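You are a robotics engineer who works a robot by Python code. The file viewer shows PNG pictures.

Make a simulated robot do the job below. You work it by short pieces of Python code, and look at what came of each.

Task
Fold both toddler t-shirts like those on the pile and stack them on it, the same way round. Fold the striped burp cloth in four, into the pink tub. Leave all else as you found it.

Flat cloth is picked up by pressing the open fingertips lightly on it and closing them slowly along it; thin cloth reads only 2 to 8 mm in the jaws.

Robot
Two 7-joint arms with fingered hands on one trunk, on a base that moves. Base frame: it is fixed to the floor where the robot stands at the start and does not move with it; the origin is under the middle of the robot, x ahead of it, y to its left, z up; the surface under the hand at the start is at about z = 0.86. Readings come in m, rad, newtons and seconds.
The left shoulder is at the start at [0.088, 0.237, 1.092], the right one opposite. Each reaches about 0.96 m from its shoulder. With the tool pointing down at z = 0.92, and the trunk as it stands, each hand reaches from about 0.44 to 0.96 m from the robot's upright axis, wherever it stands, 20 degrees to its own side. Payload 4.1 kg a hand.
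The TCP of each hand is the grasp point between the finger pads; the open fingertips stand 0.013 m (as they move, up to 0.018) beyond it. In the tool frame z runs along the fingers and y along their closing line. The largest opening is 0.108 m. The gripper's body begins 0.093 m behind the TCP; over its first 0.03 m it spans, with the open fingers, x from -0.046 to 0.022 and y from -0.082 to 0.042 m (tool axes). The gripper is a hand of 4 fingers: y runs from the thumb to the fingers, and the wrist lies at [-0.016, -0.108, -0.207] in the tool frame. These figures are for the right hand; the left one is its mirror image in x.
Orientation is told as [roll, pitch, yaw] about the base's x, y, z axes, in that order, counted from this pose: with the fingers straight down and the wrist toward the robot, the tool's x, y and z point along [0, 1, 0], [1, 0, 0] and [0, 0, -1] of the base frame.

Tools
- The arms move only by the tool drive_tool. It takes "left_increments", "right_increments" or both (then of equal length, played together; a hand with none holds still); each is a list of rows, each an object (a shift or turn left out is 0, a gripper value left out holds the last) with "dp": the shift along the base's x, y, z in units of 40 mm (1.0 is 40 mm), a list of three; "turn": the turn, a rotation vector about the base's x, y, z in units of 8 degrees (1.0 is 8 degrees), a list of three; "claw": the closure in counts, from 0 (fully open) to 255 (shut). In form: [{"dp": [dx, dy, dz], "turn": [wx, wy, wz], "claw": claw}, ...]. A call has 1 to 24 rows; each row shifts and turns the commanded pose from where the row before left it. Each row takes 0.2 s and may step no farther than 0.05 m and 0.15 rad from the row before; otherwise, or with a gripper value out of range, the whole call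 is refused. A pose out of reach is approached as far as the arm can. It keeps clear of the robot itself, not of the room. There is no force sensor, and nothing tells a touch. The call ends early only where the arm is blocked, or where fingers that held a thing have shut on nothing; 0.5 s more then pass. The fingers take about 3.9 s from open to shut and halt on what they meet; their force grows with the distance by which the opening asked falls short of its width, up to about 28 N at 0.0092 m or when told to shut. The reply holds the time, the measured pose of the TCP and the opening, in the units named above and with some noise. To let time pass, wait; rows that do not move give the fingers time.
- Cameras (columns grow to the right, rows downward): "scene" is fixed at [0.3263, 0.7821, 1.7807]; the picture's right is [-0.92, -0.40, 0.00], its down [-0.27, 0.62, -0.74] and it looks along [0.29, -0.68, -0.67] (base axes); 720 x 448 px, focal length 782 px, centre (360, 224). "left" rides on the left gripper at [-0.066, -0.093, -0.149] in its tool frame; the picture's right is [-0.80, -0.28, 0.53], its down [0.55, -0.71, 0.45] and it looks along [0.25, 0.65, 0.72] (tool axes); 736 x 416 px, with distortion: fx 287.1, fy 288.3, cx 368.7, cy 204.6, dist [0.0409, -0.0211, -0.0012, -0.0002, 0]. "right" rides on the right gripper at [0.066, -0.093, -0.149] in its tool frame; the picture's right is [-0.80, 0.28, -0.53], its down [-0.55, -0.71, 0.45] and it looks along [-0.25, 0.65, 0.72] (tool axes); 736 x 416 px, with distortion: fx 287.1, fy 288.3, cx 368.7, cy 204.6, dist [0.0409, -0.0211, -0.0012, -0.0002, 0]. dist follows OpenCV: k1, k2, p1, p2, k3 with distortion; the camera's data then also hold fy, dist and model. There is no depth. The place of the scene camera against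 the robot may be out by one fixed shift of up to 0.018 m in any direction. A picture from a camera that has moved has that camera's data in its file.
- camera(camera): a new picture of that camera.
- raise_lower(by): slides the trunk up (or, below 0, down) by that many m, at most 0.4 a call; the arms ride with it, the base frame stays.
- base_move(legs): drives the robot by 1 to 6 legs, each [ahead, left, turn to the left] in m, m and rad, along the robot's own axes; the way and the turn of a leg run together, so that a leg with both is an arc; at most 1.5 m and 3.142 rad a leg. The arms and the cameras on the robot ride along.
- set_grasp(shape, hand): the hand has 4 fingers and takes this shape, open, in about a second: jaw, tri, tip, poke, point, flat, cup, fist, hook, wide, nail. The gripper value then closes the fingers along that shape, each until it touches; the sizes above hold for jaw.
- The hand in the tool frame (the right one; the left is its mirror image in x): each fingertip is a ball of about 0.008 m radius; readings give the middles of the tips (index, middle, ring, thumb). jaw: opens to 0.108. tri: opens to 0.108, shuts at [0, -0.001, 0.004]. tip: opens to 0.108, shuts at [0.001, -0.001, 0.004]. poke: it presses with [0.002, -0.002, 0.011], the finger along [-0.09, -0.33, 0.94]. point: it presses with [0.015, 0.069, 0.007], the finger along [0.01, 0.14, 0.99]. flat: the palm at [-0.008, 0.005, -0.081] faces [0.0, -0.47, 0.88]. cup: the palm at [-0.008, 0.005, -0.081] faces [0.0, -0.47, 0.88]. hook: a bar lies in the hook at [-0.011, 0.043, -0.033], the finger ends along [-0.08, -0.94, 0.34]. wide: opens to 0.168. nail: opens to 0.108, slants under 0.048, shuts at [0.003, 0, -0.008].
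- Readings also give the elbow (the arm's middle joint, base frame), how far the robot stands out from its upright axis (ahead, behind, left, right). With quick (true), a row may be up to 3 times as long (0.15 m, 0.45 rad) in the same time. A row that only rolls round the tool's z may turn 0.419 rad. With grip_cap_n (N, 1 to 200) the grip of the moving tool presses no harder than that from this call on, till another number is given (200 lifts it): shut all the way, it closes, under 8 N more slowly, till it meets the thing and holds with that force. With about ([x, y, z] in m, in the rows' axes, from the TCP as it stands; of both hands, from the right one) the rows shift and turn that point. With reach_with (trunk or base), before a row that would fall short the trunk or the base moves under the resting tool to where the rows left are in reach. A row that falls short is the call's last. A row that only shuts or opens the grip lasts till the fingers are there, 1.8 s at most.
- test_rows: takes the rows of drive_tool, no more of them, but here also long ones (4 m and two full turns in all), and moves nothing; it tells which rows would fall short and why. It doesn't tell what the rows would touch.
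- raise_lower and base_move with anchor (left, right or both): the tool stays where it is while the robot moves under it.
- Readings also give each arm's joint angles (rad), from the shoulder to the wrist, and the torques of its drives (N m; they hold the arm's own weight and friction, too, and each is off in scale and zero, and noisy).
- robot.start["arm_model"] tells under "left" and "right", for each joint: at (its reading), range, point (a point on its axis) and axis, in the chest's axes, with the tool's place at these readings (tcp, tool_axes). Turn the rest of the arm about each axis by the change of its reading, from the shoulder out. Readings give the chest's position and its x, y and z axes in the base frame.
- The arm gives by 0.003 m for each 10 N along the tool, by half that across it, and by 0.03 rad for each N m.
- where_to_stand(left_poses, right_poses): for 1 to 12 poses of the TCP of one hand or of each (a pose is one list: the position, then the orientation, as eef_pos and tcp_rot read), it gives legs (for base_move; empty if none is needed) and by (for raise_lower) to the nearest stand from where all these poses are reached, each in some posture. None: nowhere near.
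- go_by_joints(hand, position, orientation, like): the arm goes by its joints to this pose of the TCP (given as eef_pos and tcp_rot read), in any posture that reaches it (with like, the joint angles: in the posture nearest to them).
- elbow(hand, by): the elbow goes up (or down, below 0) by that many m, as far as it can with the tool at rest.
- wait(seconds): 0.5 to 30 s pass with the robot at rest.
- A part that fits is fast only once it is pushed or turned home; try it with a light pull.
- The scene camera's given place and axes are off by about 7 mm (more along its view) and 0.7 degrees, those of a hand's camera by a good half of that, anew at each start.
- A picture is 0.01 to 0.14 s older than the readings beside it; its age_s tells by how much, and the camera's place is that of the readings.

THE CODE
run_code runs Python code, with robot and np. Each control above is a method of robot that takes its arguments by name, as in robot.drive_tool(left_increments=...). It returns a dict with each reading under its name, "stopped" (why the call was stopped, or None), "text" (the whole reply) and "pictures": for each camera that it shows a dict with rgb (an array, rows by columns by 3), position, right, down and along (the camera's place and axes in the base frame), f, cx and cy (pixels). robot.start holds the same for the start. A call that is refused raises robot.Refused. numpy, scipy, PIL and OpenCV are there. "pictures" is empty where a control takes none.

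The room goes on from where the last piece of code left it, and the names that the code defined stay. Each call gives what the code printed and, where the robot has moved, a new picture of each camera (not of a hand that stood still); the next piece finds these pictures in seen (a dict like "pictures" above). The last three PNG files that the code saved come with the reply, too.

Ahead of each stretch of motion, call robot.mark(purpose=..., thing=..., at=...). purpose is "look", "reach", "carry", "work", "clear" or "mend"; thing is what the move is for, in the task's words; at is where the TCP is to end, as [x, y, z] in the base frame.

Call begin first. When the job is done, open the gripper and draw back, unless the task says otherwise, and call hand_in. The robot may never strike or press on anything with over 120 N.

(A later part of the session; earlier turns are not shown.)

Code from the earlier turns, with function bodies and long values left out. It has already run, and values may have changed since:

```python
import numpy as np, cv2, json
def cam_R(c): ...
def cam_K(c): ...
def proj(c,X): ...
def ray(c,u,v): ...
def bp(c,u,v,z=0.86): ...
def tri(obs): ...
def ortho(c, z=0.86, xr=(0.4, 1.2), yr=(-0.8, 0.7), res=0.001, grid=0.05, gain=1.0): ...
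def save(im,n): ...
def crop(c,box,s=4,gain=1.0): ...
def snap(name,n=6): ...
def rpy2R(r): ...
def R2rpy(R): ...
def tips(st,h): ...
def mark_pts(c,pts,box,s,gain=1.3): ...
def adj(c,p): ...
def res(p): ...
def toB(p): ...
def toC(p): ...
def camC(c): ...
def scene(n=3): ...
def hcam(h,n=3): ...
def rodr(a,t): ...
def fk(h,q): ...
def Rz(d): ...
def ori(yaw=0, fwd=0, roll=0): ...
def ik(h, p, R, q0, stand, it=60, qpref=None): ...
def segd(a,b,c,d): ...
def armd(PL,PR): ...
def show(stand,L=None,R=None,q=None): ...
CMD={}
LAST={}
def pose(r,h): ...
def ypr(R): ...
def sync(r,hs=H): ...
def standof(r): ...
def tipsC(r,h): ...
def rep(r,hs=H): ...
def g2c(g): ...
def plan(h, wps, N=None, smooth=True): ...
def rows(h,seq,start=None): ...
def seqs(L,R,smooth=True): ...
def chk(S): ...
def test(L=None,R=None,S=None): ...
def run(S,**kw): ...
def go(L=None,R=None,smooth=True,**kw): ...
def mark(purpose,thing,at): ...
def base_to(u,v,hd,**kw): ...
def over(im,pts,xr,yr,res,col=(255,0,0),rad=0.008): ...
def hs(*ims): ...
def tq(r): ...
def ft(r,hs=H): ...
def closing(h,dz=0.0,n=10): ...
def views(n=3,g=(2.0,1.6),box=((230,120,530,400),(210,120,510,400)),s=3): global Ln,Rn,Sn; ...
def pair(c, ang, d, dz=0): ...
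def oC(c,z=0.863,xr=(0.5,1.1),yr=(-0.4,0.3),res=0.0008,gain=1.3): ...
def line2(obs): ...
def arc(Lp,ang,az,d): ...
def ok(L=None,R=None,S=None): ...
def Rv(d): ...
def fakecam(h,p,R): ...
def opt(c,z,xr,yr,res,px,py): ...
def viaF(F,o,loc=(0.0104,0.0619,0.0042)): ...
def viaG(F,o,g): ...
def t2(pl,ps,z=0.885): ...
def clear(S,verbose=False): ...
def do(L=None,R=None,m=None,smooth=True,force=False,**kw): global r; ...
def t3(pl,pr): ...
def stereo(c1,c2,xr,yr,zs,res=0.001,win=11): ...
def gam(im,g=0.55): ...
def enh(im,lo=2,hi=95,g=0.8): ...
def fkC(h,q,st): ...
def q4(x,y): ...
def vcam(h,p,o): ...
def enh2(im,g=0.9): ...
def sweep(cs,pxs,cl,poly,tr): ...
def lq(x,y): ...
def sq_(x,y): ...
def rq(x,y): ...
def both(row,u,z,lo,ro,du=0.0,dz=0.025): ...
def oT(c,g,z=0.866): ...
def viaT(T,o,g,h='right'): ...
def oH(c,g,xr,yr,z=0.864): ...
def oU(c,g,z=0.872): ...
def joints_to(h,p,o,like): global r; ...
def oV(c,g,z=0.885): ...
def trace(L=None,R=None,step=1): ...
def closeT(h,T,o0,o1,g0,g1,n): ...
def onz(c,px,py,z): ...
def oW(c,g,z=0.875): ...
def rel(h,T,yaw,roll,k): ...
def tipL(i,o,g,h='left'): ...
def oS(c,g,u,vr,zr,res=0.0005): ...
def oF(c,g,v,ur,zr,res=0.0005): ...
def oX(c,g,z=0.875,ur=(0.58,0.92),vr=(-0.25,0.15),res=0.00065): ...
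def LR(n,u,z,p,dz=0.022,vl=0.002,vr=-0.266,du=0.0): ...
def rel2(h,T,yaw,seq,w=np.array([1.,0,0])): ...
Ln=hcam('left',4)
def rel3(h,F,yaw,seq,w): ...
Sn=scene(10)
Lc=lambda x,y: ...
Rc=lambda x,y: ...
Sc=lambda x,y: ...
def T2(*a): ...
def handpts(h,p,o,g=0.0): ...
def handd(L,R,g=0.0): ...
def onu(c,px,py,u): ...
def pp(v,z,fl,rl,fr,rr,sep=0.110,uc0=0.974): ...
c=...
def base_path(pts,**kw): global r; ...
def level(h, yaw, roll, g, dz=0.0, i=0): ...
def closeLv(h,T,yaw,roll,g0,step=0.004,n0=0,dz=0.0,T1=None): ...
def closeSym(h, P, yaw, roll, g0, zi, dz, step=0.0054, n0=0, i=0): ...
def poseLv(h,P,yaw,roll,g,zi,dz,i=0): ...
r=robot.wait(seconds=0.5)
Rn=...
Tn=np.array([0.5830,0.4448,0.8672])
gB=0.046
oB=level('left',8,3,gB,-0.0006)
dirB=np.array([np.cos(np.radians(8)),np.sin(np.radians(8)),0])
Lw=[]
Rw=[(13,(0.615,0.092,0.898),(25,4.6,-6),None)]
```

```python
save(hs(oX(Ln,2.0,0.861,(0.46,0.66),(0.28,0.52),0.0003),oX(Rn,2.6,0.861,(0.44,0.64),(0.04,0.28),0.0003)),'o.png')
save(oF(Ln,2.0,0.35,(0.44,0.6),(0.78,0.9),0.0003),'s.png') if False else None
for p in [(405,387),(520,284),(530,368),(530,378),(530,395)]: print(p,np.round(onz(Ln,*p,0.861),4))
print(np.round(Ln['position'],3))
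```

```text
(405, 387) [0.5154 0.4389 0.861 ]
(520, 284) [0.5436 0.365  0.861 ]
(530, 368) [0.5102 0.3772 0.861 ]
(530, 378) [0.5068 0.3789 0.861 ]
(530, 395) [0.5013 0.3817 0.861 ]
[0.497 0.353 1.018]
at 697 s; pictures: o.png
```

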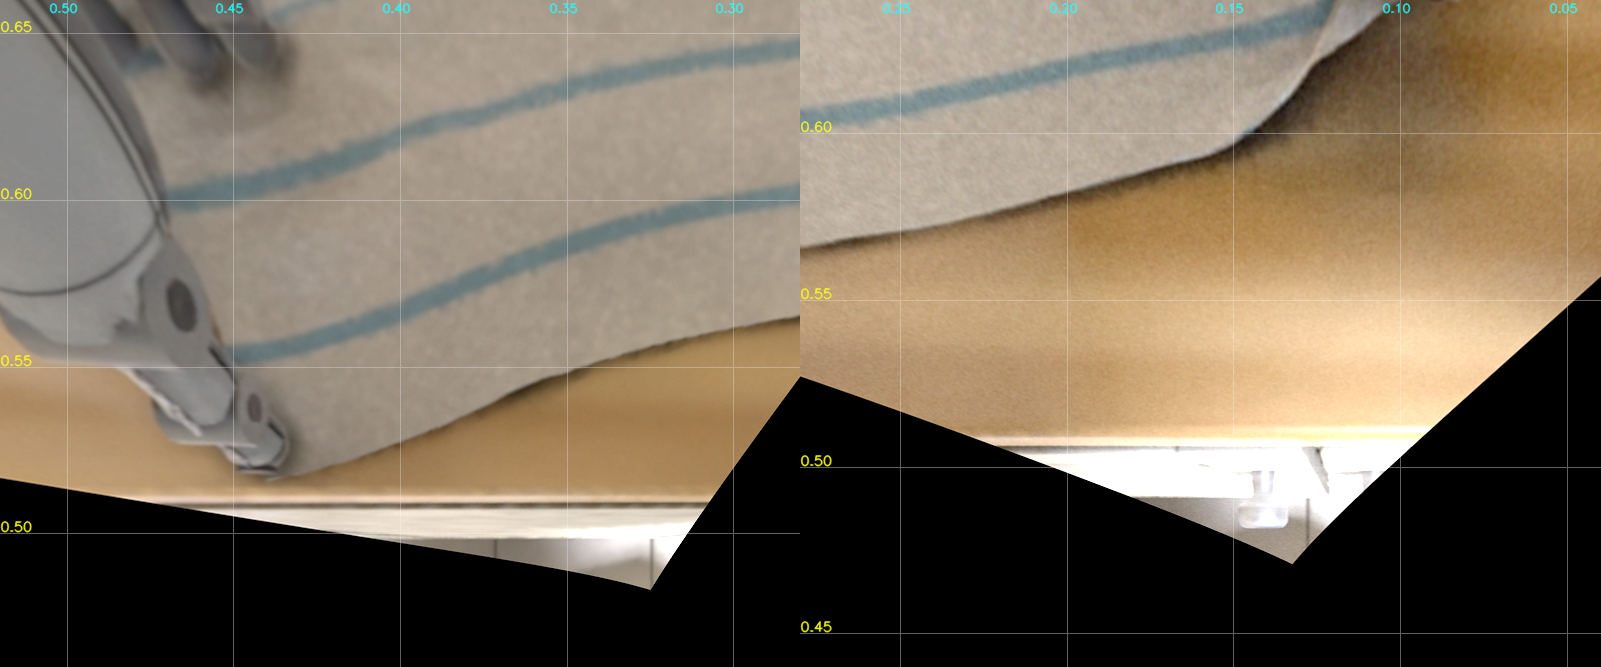

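```python
def viaF(F,o,g,h,i=1): return np.array(F)-tipL(i,o,g,h)
pL0=CMD['left'][0]
seq=[(3,None,None,None),(11,(0.5645,0.4455,0.884),(10,8,1),0.068),(15,(0.5635,0.4455,0.8675),(10,22,1),0.068),(20,(0.541,0.4430,0.8675),(10,35,1),0.052),(25,(0.518,0.4405,0.8675),(10,48,1),0.036)]
Lw=[(3,pL0+[0,0,0.014],None,0.094)]
prev=None
for n,F,o,g in seq[1:]:
    if prev and n>15:
        n0,F0,o0,g0=prev
        for k in range(n0+1,n+1):
            f=(k-n0)/(n-n0); oo=tuple(np.array(o0)*(1-f)+np.array(o)*f); gg=g0*(1-f)+g*f; Lw.append((k,viaF(np.array(F0)*(1-f)+np.array(F)*f,oo,gg,'left'),oo,gg))
    else: Lw.append((n,viaF(F,o,g,'left'),o,g))
    prev=(n,F,o,g)
for w in Lw[1:]: print(w[0],np.round(w[1]+tipL(3,w[2],w[3],'left'),3),np.round(w[1]+tipL(0,w[2],w[3],'left'),3))
Rw=[(15,None,None,None),(25,(0.588,0.088,0.898),(22,4.6,-6),None)]
trace(Lw,Rw,4); print(clear(seqs(Lw,Rw)))
```

```text
11 [0.483 0.426 0.873] [0.568 0.428 0.884]
15 [0.487 0.427 0.837] [0.567 0.428 0.867]
16 [0.487 0.427 0.835] [0.562 0.427 0.867]
17 [0.487 0.427 0.833] [0.558 0.427 0.867]
18 [0.487 0.427 0.831] [0.553 0.426 0.867]
19 [0.487 0.427 0.83 ] [0.549 0.426 0.867]
20 [0.487 0.427 0.829] [0.544 0.425 0.867]
21 [0.486 0.427 0.829] [0.54  0.425 0.867]
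22 [0.486 0.427 0.829] [0.535 0.424 0.867]
23 [0.485 0.427 0.829] [0.53  0.424 0.867]
24 [0.485 0.427 0.829] [0.526 0.423 0.867]
25 [0.484 0.427 0.83 ] [0.521 0.423 0.867]
0  l [ 0.63  0.72 -0.96  1.98  0.33 -1.37  1.06] el [0.21 0.64 1.03] e 0.000 r [ 0.39  0.66 -0.76  2.19  0.17 -1.5   0.83] el [ 0.37 -0.24  0.98] e 0.000 0.35
4  l [ 0.61  0.74 -0.95  2.03  0.29 -1.37  1.09] el [0.2  0.64 1.03] e 0.000 r [ 0.4   0.67 -0.77  2.19  0.17 -1.49  0.85] el [ 0.37 -0.25  0.98] e 0.000 0.35
8  l [ 0.5   0.77 -0.96  2.15  0.15 -1.39  1.16] el [0.16 0.65 1.02] e 0.000 r [ 0.41  0.68 -0.78  2.19  0.18 -1.49  0.86] el [ 0.37 -0.25  0.99] e 0.000 0.35
12  l [ 0.38  0.76 -0.98  2.14 -0.11 -1.27  1.21] el [0.12 0.64 1.  ] e 0.000 r [ 0.42  0.69 -0.79  2.19  0.18 -1.48  0.88] el [ 0.38 -0.25  0.99] e 0.000 0.35
16  l [ 0.23  0.72 -0.97  2.05 -0.49 -1.07  1.32] el [0.07 0.62 0.97] e 0.000 r [ 0.42  0.7  -0.81  2.2   0.17 -1.49  0.9 ] el [ 0.38 -0.25  0.99] e 0.000 0.35
20  l [ 0.1   0.67 -0.9   1.97 -0.83 -0.9   1.47] el [0.03 0.6  0.95] e 0.000 r [ 0.41  0.7  -0.82  2.22  0.15 -1.52  0.93] el [ 0.37 -0.25  0.99] e 0.000 0.35
24  l [-0.    0.63 -0.83  1.86 -1.22 -0.78  1.74] el [-0.01  0.58  0.94] e 0.000 r [ 0.4   0.7  -0.84  2.26  0.12 -1.56  0.96] el [ 0.37 -0.26  0.99] e 0.000 0.35
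every row is in reach
[]
at 697 s; pictures: scene
```

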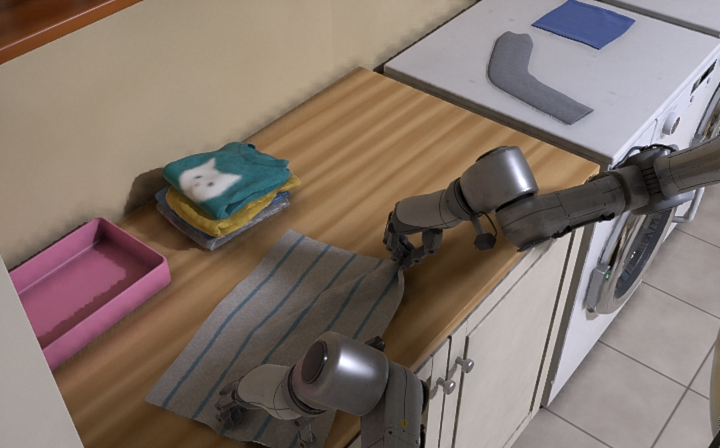

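```python
print('rack foot',np.round(onz(c,30,110,0.03),2),np.round(onz(c,105,97,0.03),2),'basket',np.round(onz(c,136,115,0.25),2),np.round(onz(c,222,200,0.25),2))
Lw=[(3,pL0+[0,0,0.014],None,0.092),(9,viaF((0.567,0.4458,0.886),(10,5,1),0.068,'left'),(10,5,1),0.068),(11,viaF((0.5650,0.4455,0.882),(10,12,1),0.068,'left'),(10,12,1),None),(15,viaF((0.5640,0.4455,0.8675),(10,22,1),0.068,'left'),(10,22,1),None)]
for k in range(1,11):
    f=k/10; o=(10,22+30*f,1); Lw.append((15+k,viaF(np.array((0.5640,0.4455,0.8675))*(1-f)+np.array((0.5175,0.4405,0.8672))*f,o,0.068,'left'),o,None))
print([np.round(w[1]+tipL(3,w[2],0.068,'left'),3) for w in Lw[1::3]])
trace(Lw,Rw,12)
```

```text
rack foot [-3.081e+01 -3.213e+01  3.000e-02] [16.48 13.49  0.03] basket [6.47 5.17 0.25] [2.11 1.83 0.25]
[array([0.485, 0.426, 0.88 ]), array([0.485, 0.427, 0.833]), array([0.477, 0.426, 0.821]), array([0.471, 0.426, 0.811]), array([0.467, 0.426, 0.802])]
0  l [ 0.63  0.72 -0.96  1.98  0.33 -1.37  1.06] el [0.21 0.64 1.03] e 0.000 r [ 0.39  0.66 -0.76  2.19  0.17 -1.5   0.83] el [ 0.37 -0.24  0.98] e 0.000 0.35
12  l [ 0.36  0.75 -0.99  2.13 -0.17 -1.24  1.23] el [0.11 0.64 0.99] e 0.000 r [ 0.42  0.69 -0.79  2.19  0.18 -1.48  0.88] el [ 0.38 -0.25  0.99] e 0.000 0.35
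24  l [-0.03  0.63 -0.83  1.79 -1.42 -0.78  1.93] el [-0.01  0.58  0.93] e 0.000 r [ 0.4   0.7  -0.84  2.26  0.12 -1.56  0.96] el [ 0.37 -0.26  0.99] e 0.000 0.36
every row is in reach
at 697 s; pictures: scene
```

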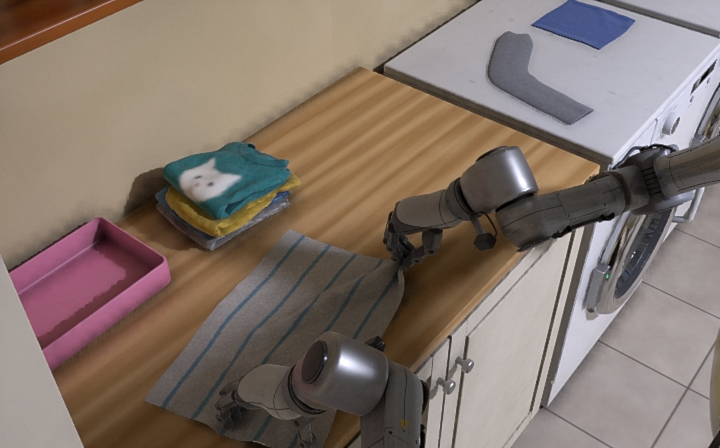

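```python
cc=vcam('right',(0.6008,-0.1952,0.9249),(89.8,22.1,0.5))
rk=[onz(cc,30,110,0.03),onz(cc,105,97,0.03)]; print('rack foot',np.round(rk,2),'basket',np.round(onz(cc,136,115,0.25),2),np.round(onz(cc,222,200,0.25),2))
if min(x[1] for x in rk)>1.0 and do(Lw,Rw,('work','striped burp cloth corner'),smooth=False):
    print(np.round(tipsC(r,'left'),4))
    views(4); save(crop(Ln,(260,136,600,416),3.5,2.4),'h.png')
```

```text
rack foot [[-0.43  0.74  0.03]
 [-0.42  1.07  0.03]] basket [-0.1   0.77  0.25] [0.35 0.59 0.25]
at 697 s; pictures: none, as the robot has not moved
```

```python
if do(Lw,Rw,('work','striped burp cloth corner'),smooth=False):
    print(np.round(tipsC(r,'left'),4))
    views(4); save(crop(Ln,(260,136,600,416),3.5,2.4),'h.png')
```

```text
t 703.1 stopped: None stand [ 0.025  0.125 14.754  1.256]
  left [0.4902 0.4273 0.8389] [10.3 52.   0.8] d [-0.3  0.8  2.3] gap 0.0692 tipz [0.8606 0.86   0.865  0.7964] q [ 0.01  0.69 -0.91  1.82 -1.38 -0.87  1.94] elb [0.   0.59 0.95]
  right [0.5879 0.0871 0.8986] [21.9  4.6 -6. ] d [-0.1 -0.9  0.6] gap 0.0042 tipz [0.8873 0.8911 0.8935 0.892 ] q [ 0.35  0.63 -0.78  2.28  0.08 -1.6   0.88] elb [ 0.35 -0.25  0.96]
[[0.5201 0.4245 0.8686]
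 [0.5164 0.4425 0.868 ]
 [0.5105 0.4588 0.873 ]
 [0.4658 0.426  0.8044]]
at 703 s; pictures: scene, right, left, h.png
```

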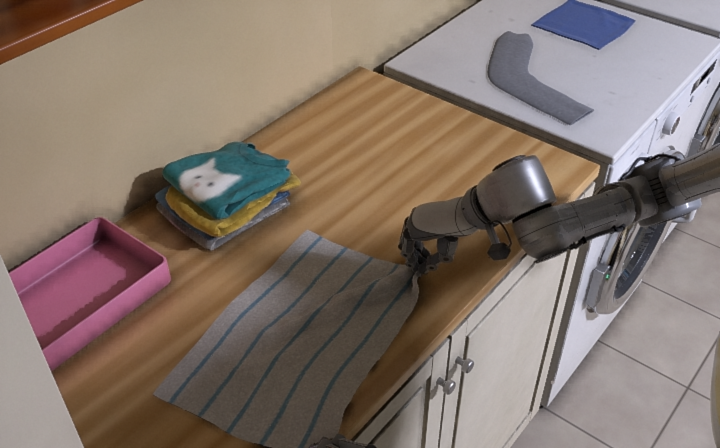

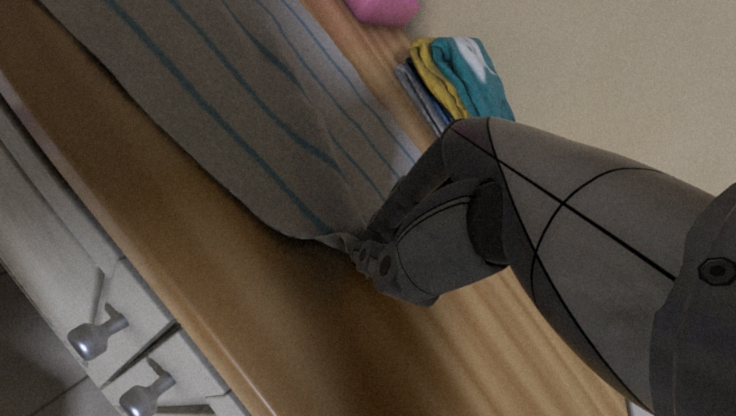

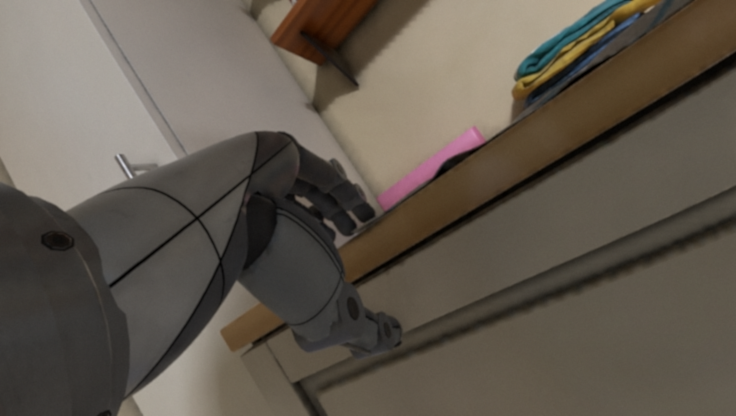

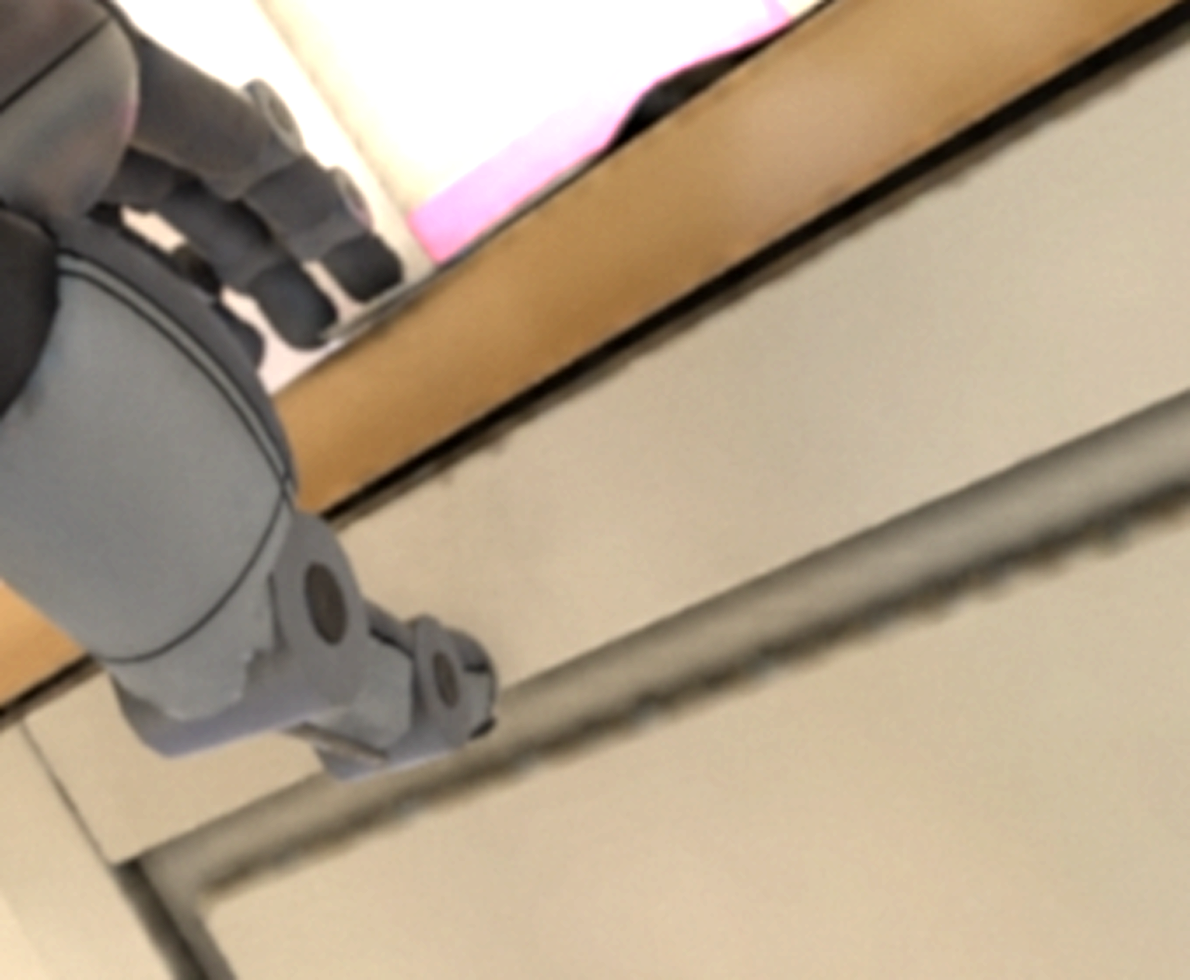

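```python
print(np.round(Ln['position'],3))
for u in (0.465,0.475,0.485,0.5): print(np.round(onu(Ln,354,233.5,u),4),np.round(onu(Ln,385,214,u),4))
save(oX(Sn,1.8,0.862,(0.44,0.88),(0.03,0.56),0.0005),'o.png'); save(crop(Ln,(320,170,440,260),9,2.4),'h.png')
```

```text
[0.331 0.329 0.858]
[0.465  0.4098 0.8607] [0.465  0.3882 0.8599]
[0.475  0.4158 0.8609] [0.475  0.3926 0.86  ]
[0.485  0.4218 0.8611] [0.485  0.397  0.8602]
[0.5    0.4308 0.8614] [0.5    0.4036 0.8604]
at 703 s; pictures: o.png, h.png
```

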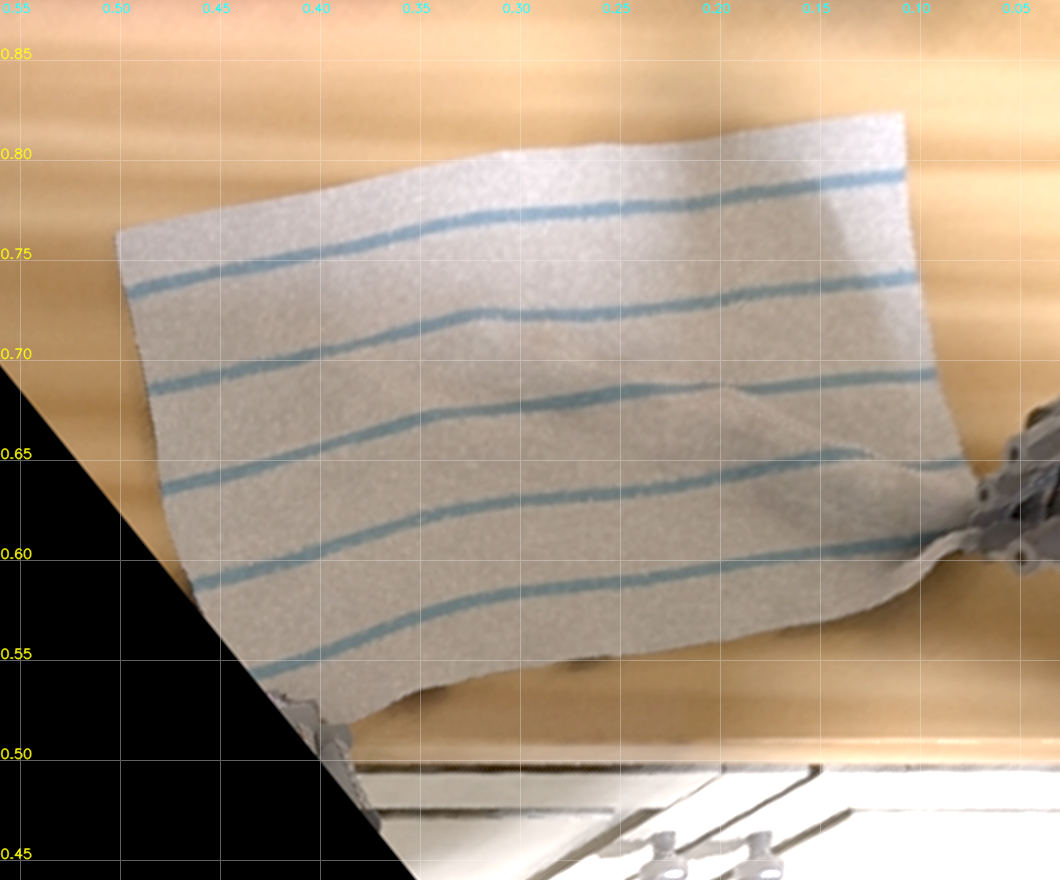

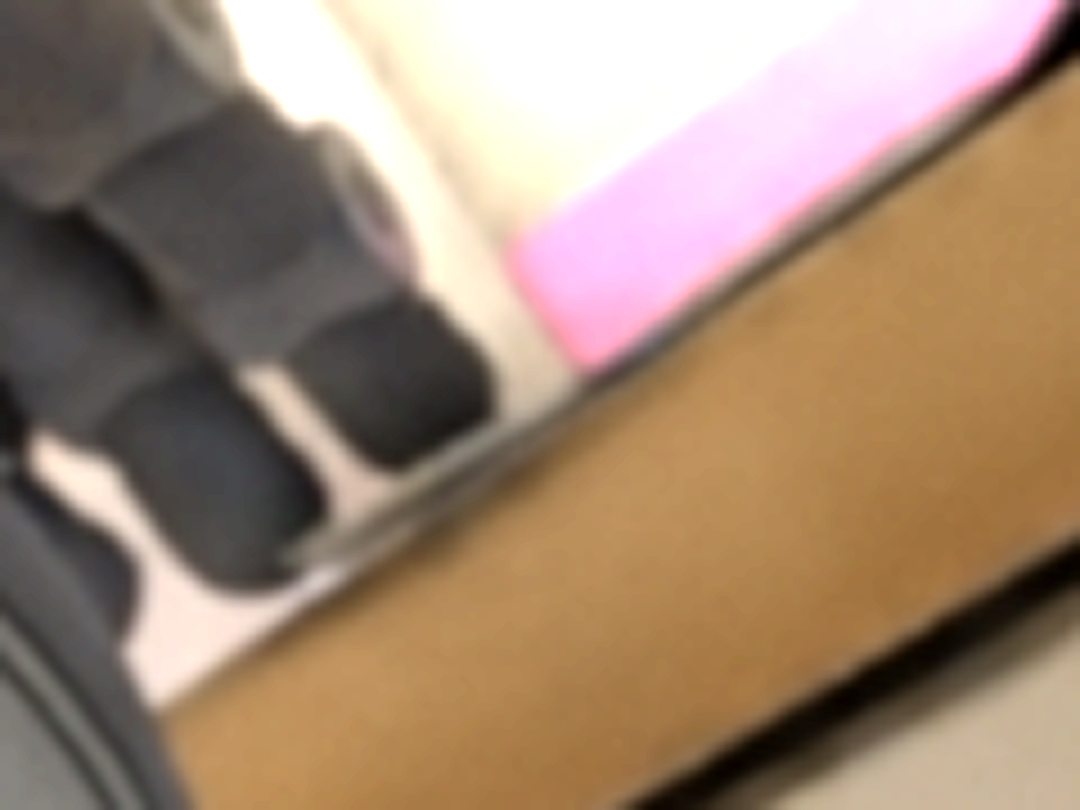

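```python
o=(10,50,3); g=0.092
F=lambda u,v,z: viaF((u,v,z),o,g,'left',0)
pL0=CMD['left'][0]
Lw=[(2,pL0+[0,0,0.008],None,0.074),(6,F(0.535,0.419,0.884),o,g),(10,F(0.557,0.421,0.879),None,None),(13,F(0.558,0.421,0.8662),None,None),(15,F(0.557,0.421,0.8655),None,None),(25,F(0.518,0.4215,0.8655),None,None)]
print([np.round(w[1]+tipL(3,o,g,'left'),3) for w in Lw[1:]])
if do(Lw,None,('work','striped burp cloth corner')):
    print(np.round(tipsC(r,'left'),4))
    views(4); save(crop(Ln,(320,170,460,280),8,2.4),'h.png'); save(oX(Sn,1.8,0.862,(0.44,0.68),(0.25,0.52),0.0004),'o.png')
```

```text
[array([0.463, 0.421, 0.802]), array([0.485, 0.423, 0.797]), array([0.486, 0.423, 0.785]), array([0.485, 0.423, 0.784]), array([0.446, 0.424, 0.784])]
t 709.1 stopped: None stand [ 0.025  0.125 14.754  1.256]
  left [0.4785 0.4245 0.8295] [10.2 49.9  2.8] d [-0.4  1.   2.5] gap 0.094 tipz [0.86   0.8601 0.8636 0.7791] q [-0.02  0.67 -0.91  1.83 -1.35 -0.88  1.87] elb [-0.01  0.59  0.94]
[[0.5172 0.4225 0.868 ]
 [0.5138 0.4409 0.8681]
 [0.5071 0.4572 0.8716]
 [0.4456 0.4252 0.7871]]
at 709 s; pictures: scene, left, h.png, o.png
```

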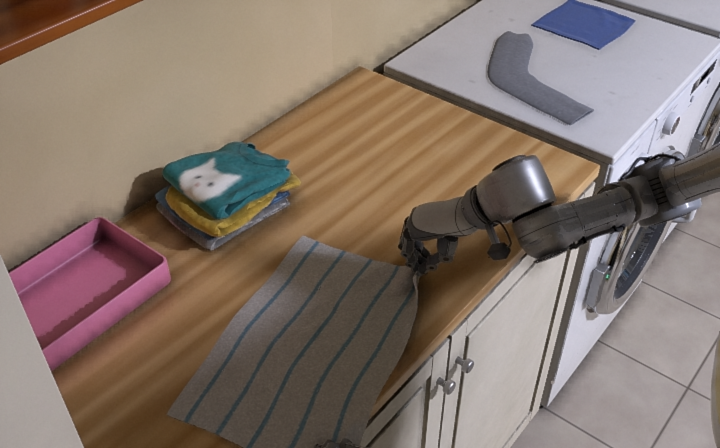

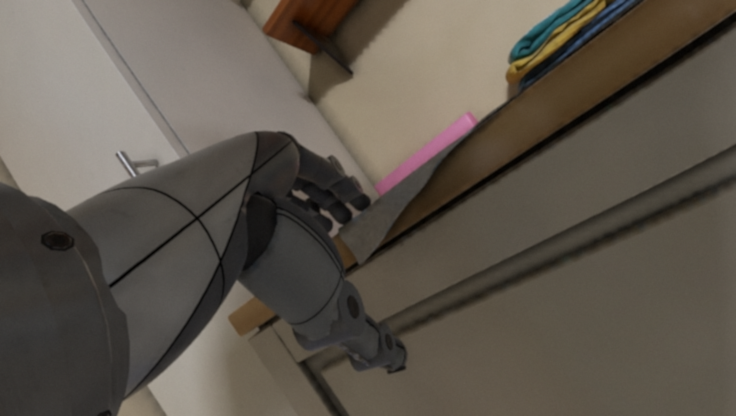

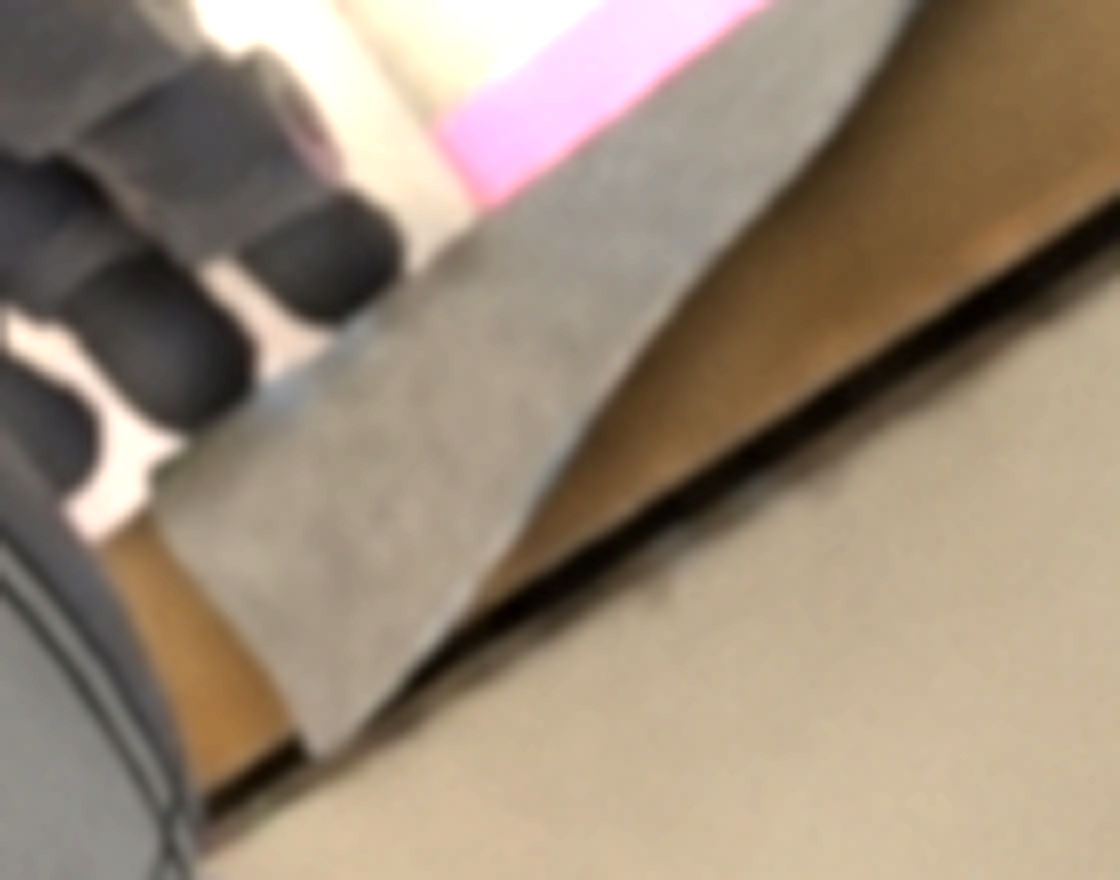

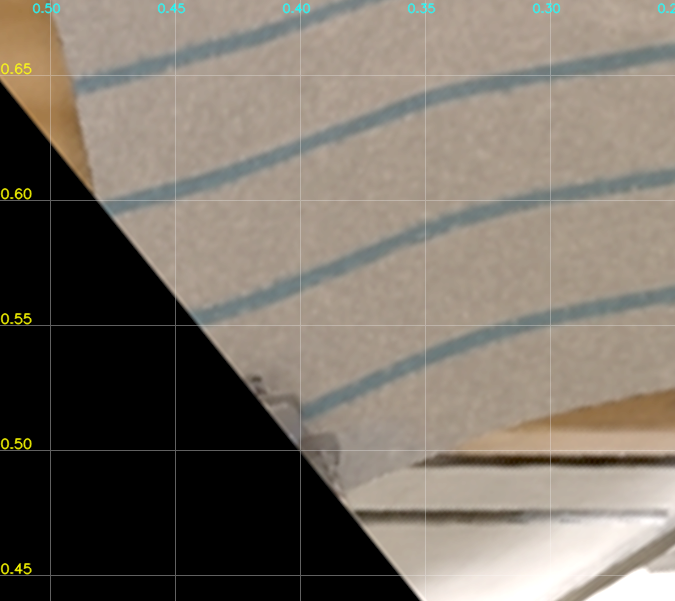

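```python
for u in (0.47,0.48,0.49): print(np.round(onu(Ln,360,265,u),4))
print(np.round(onu(Ln,339,232,0.508),4))
ks=[(2,0.089,0.520,0.874,51),(8,0.058,0.526,0.875,54),(12,0.036,0.522,0.875,54),(16,0.015,0.511,0.875,53),(19,0.0,0.502,0.874,52)]
Lw=[]
for n,g,u,z,p in ks:
    o=(10,p,2); gg=max(g,0.002); P=viaF((u,0.4155,z),o,gg,'left',0); Lw.append((n,P,o,g)); print(n,np.round(P+tipL(3,o,gg,'left'),4),np.round(P+tipL(1,o,gg,'left'),4))
Lw.append((22,None,None,0.0))
if do(Lw,None,('reach','striped burp cloth corner'),smooth=False):
    print(np.round(tipsC(r,'left'),4))
    views(4); save(crop(Ln,(320,190,460,300),8,2.4),'h.png')
```

```text
[0.47   0.4255 0.834 ]
[0.48   0.4325 0.8327]
[0.49   0.4395 0.8314]
[0.508  0.4503 0.8591]
2 [0.4512 0.4181 0.7933] [0.5165 0.4332 0.8743]
8 [0.4799 0.4198 0.816 ] [0.5225 0.4332 0.8753]
12 [0.489  0.4205 0.8337] [0.5185 0.4332 0.8753]
16 [0.49  0.421 0.851] [0.5075 0.4332 0.8753]
19 [0.4887 0.4214 0.8606] [0.4985 0.4332 0.8743]
t 714.0 stopped: None stand [ 0.025  0.125 14.754  1.256]
  left [0.4914 0.4236 0.8718] [10.1 52.3  1.9] d [-0.2  1.   2.2] gap 0.0 tipz [0.8646 0.8633 0.8671 0.8572] q [ 0.01  0.69 -0.89  1.92 -1.3  -0.88  1.8 ] elb [-0.    0.59  0.94]
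[[0.4986 0.4167 0.8726]
 [0.4941 0.4344 0.8713]
 [0.4898 0.4514 0.8751]
 [0.4904 0.4218 0.8652]]
at 714 s; pictures: scene, left, h.png
```

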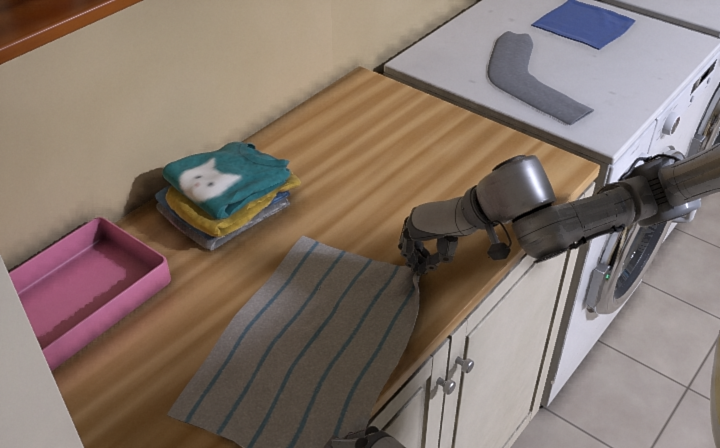

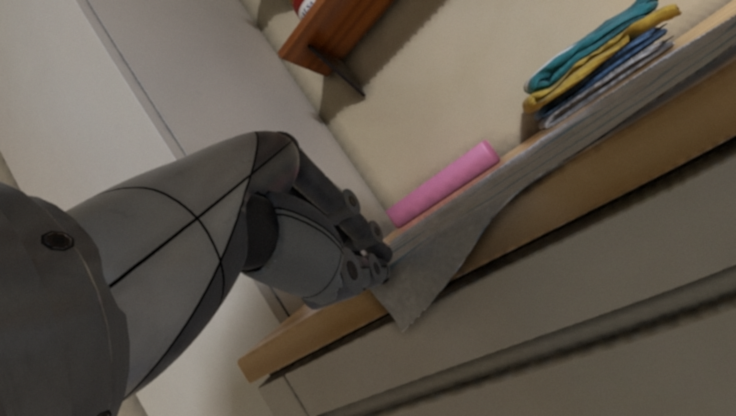

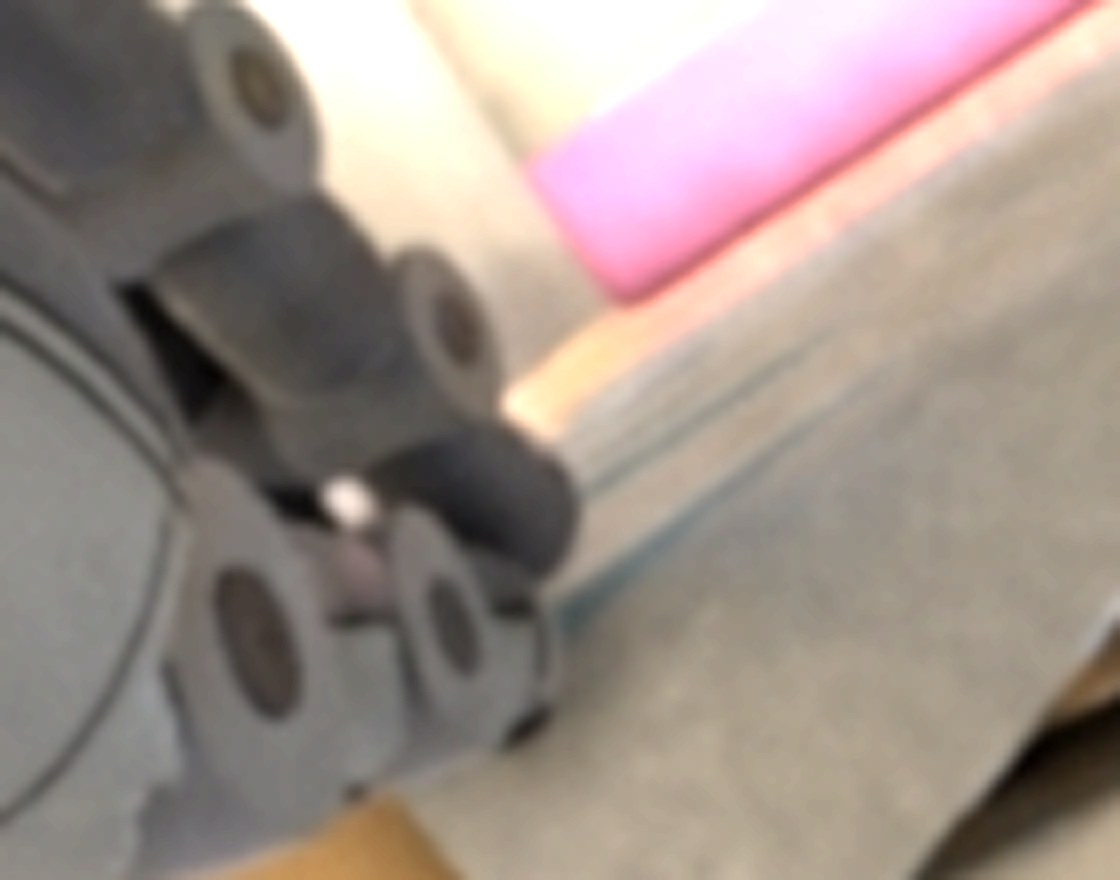

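```python
c0=vcam('left',(0.4785,0.4245,0.8295),(10.2,49.9,2.8))
print(tri([(c0,360,265),(Ln,404,333)]))
print('counter corner',tri([(c0,229,319),(Ln,238,361)]),tri([(c0,241,336),(Ln,249,383)]))
for u in (0.48,0.49,0.5,0.505): print(np.round(onu(Ln,404,333,u),4),np.round(onu(c0,360,265,u),4))
save(crop(Ln,(330,170,560,350),5,2.4),'h.png')
```

```text
(array([0.46287515, 0.4161118 , 0.83516386]), [array([ 4.7, -3.9]), array([-5.1,  4.4])])
counter corner (array([0.52970171, 0.6585144 , 0.8554437 ]), [array([ 0., -0.]), array([-0.,  0.])]) (array([0.51653082, 0.63788285, 0.8330764 ]), [array([-0.7,  0.3]), array([ 0.7, -0.4])])
[0.48   0.4236 0.8292] [0.48   0.4323 0.8325]
[0.49   0.4304 0.8251] [0.49   0.4393 0.8312]
[0.5    0.4372 0.821 ] [0.5    0.4463 0.8299]
[0.505  0.4406 0.819 ] [0.505  0.4498 0.8292]
at 714 s; pictures: h.png
```

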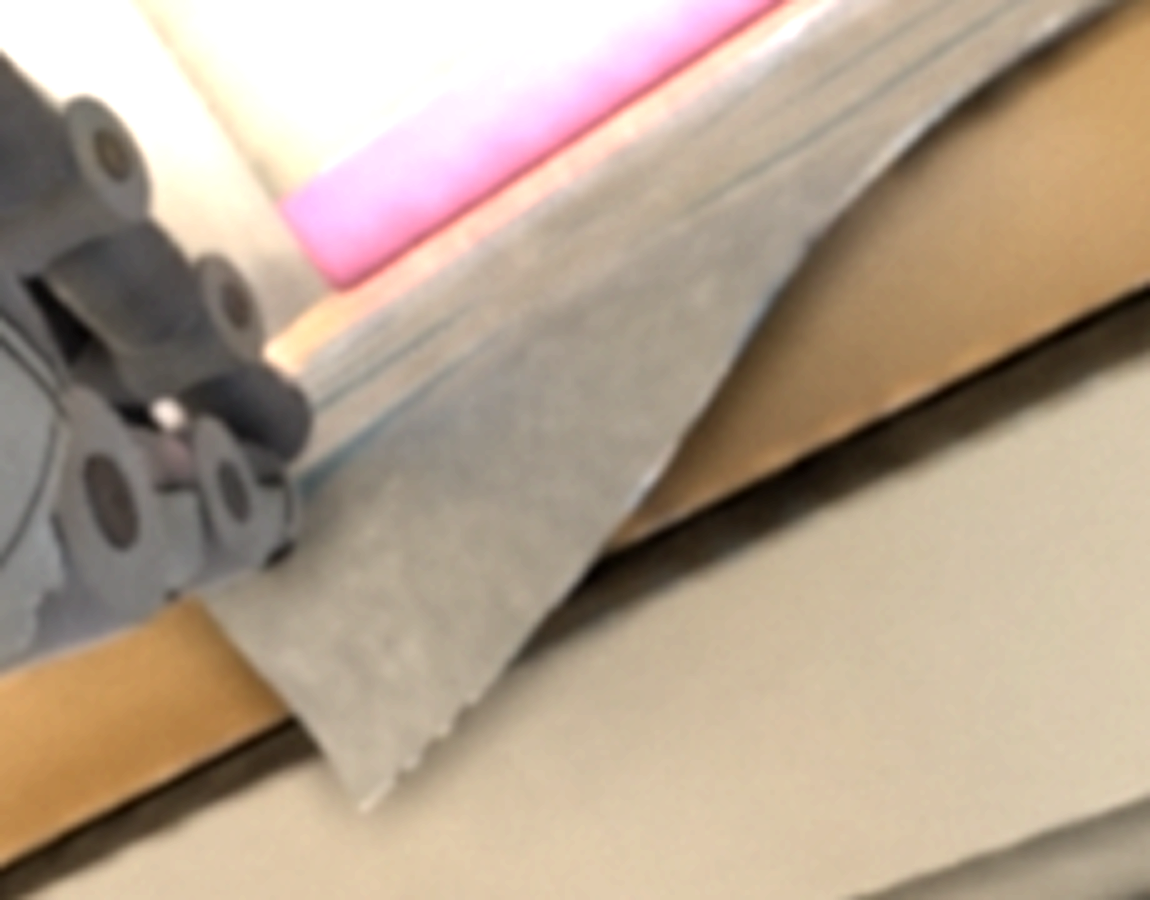

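```python
Tt=np.array([0.4992,0.4285,0.840]); o=(10,30.5,1); g=0.0425
P0=viaT(Tt,o,g,'left'); print(np.round(P0,4),[np.round(P0+tipL(i,o,g,'left'),4) for i in range(4)])
zt=-ori(*o)[:,2]; yt=ori(*o)[:,1]; print(zt,yt)
Lw=[(6,P0+0.028*zt,(10,36,1),0.034),(10,P0+0.016*zt,o,0.053),(14,P0+0.0005*zt,None,0.051)]
print([np.round(w[1]+tipL(3,w[2] or o,w[3],'left'),4) for w in Lw],[np.round(w[1]+tipL(0,w[2] or o,w[3],'left'),4) for w in Lw])
if do(Lw,None,('mend','striped burp cloth corner')):
    print(np.round(tipsC(r,'left'),4))
    views(4); save(crop(Ln,(320,170,520,370),5,2.4),'h.png')
```

```text
[0.5229 0.4304 0.8574] [array([0.5514, 0.4264, 0.8687]), array([0.5482, 0.4441, 0.8688]), array([0.5429, 0.4624, 0.8722]), array([0.4992, 0.4285, 0.84  ])]
[-0.49672101 -0.10530695  0.86149793] [0.84853908 0.14962033 0.50753836]
[array([0.4905, 0.4258, 0.8644]), array([0.4867, 0.4268, 0.8511]), array([0.4952, 0.4284, 0.8383])] [array([0.5329, 0.4226, 0.8929]), array([0.5479, 0.4255, 0.8851]), array([0.5547, 0.427 , 0.8712])]
t 717.4 stopped: None stand [ 0.025  0.125 14.754  1.256]
  left [0.5213 0.4314 0.8599] [ 9.8 30.3  1.1] d [-1.4  1.   2.1] gap 0.0503 tipz [0.8655 0.8646 0.8695 0.8327] q [ 0.18  0.71 -0.93  2.06 -0.57 -1.03  1.32] elb [0.06 0.61 0.96]
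[[0.5527 0.4271 0.8735]
 [0.55   0.4456 0.8726]
 [0.5442 0.4645 0.8775]
 [0.4942 0.43   0.8407]]
at 717 s; pictures: scene, left, h.png
```

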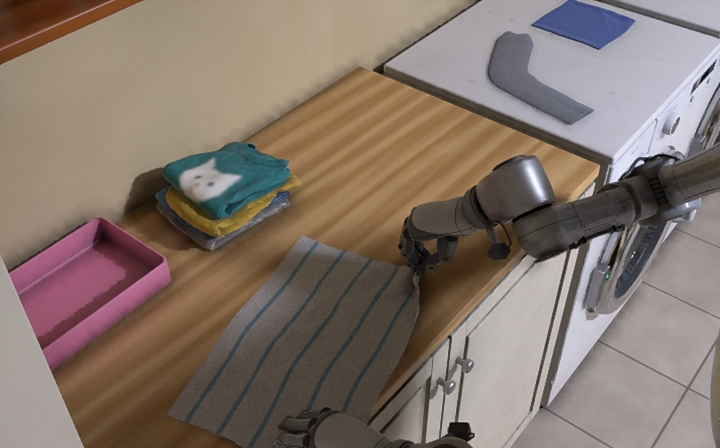

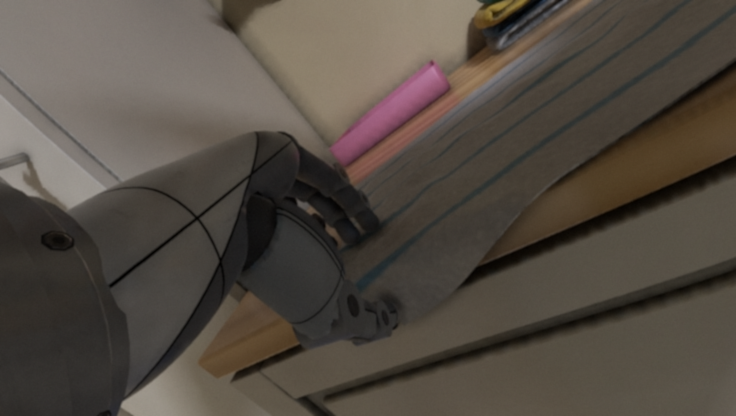

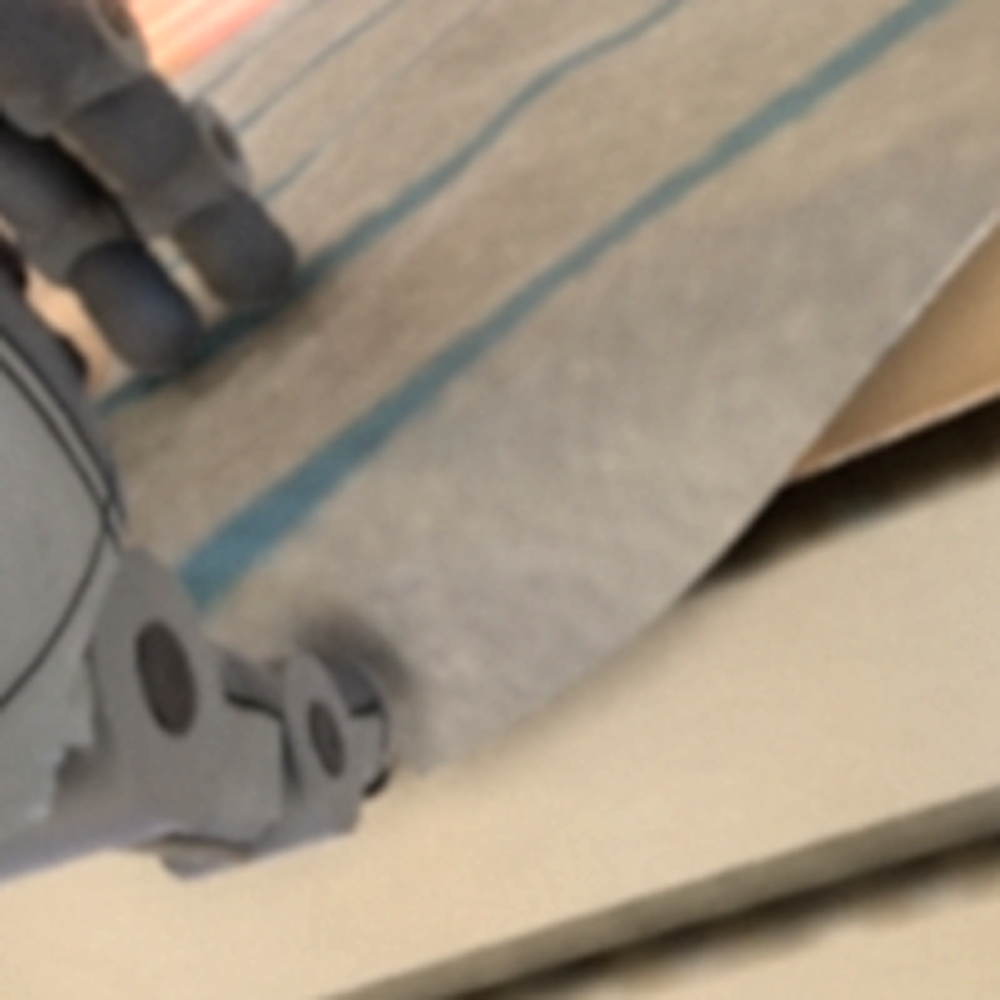

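```python
P1=P0-0.002*zt
Lw=[(2,P1,None,0.048),(3,None,None,0.03),(6,None,None,0.0),(18,P1+0.026*zt-0.005*yt,None,None),(21,None,None,None)]
do(Lw,None,('work','striped burp cloth corner'),smooth=False,grip_cap_n=10)
print(np.round(tipsC(r,'left'),4),r['left_fingertips'])
views(4); save(crop(Ln,(320,170,520,370),5,2.4),'h.png')
```

```text
t 722.1 stopped: None stand [ 0.025  0.125 14.754  1.256]
  left [0.5057 0.4281 0.8777] [ 9.8 30.3  1.1] d [-1.1  0.9  2.2] gap 0.009 tipz [0.8715 0.8724 0.874  0.8661] q [ 0.16  0.73 -0.93  2.14 -0.56 -1.08  1.29] elb [0.05 0.62 0.96]
[[0.5167 0.4221 0.8795]
 [0.5156 0.4383 0.8804]
 [0.5073 0.4556 0.882 ]
 [0.5018 0.4247 0.8741]] [[-0.0079, 0.0094, 0.0033], [0.0083, 0.0113, 0.0036], [0.0268, 0.0076, 0.0], [-0.0027, -0.0056, 0.0008]]
at 722 s; pictures: scene, left, h.png
```

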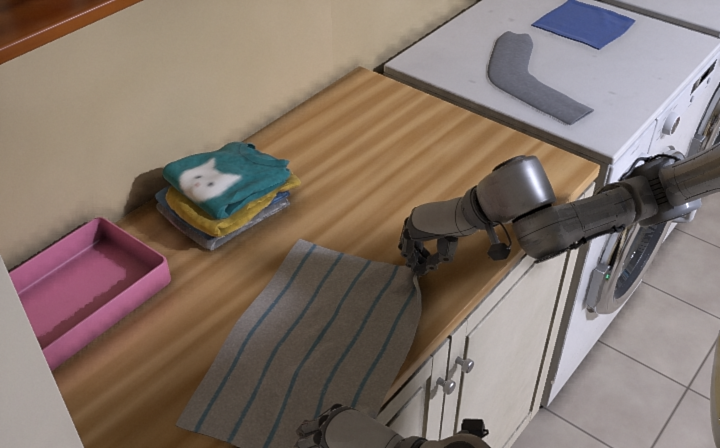

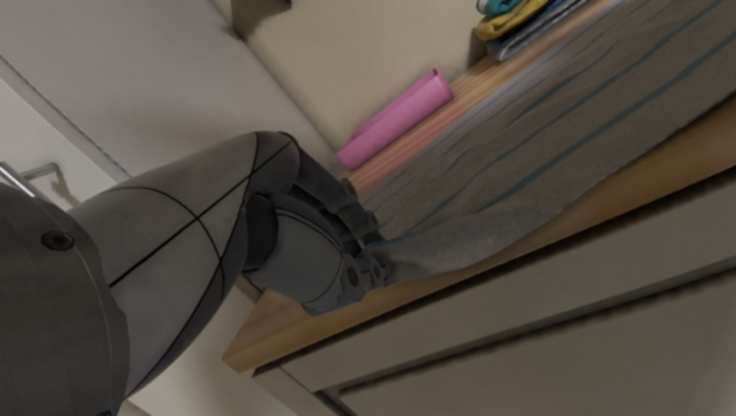

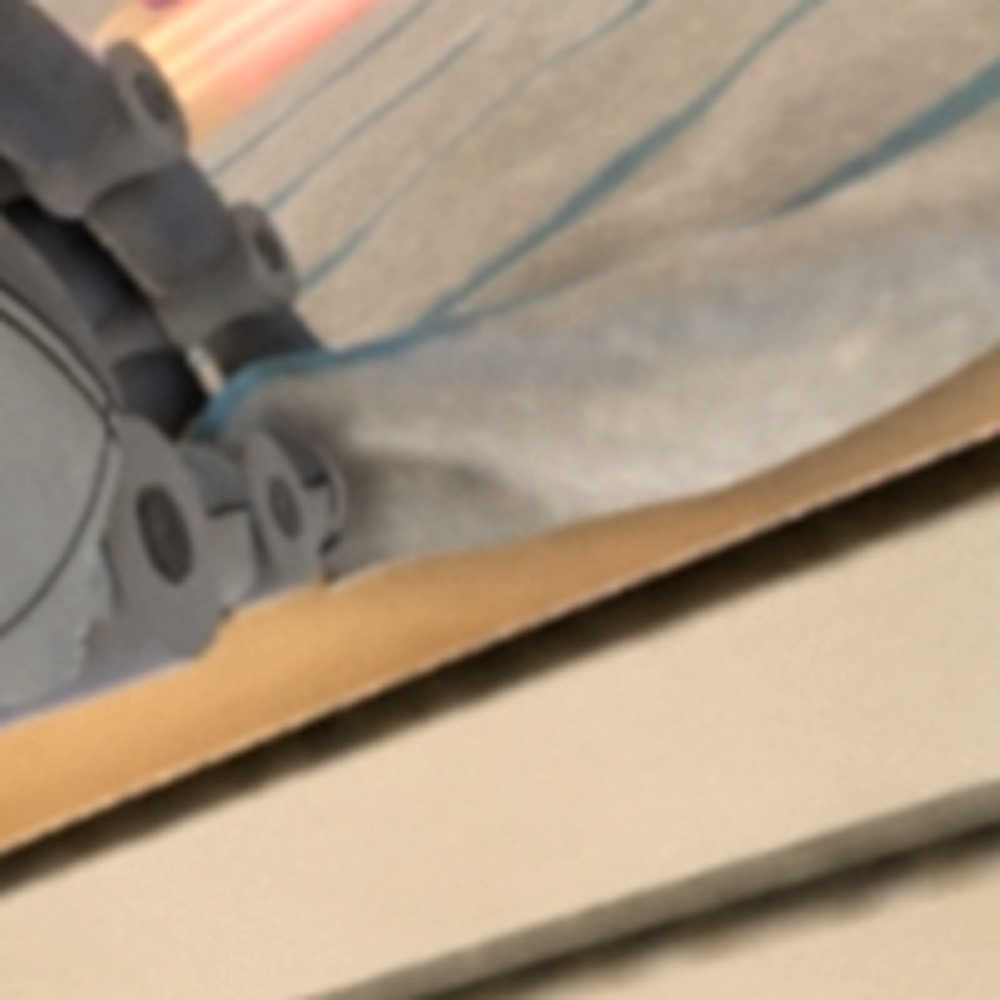

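```python
views(5)
save(oX(Sn,1.8,0.862,(0.46,0.92),(0.02,0.58),0.0005),'o.png')
print(np.round(onz(Sn,177,424,0.861),4),np.round(onz(Sn,300,240,0.861),4))
print(np.round(CMD['left'][0],4),np.round(CMD['right'][0],4),CMD['left'][2],CMD['right'][2])
save(crop(Rn,(200,60,480,330),3.5,2.8),'h.png')
```

```text
[0.6989 0.5136 0.861 ] [0.8152 0.1362 0.861 ]
[0.5068 0.4272 0.8755] [0.588 0.088 0.898] 255 255
at 722 s; pictures: o.png, h.png
```

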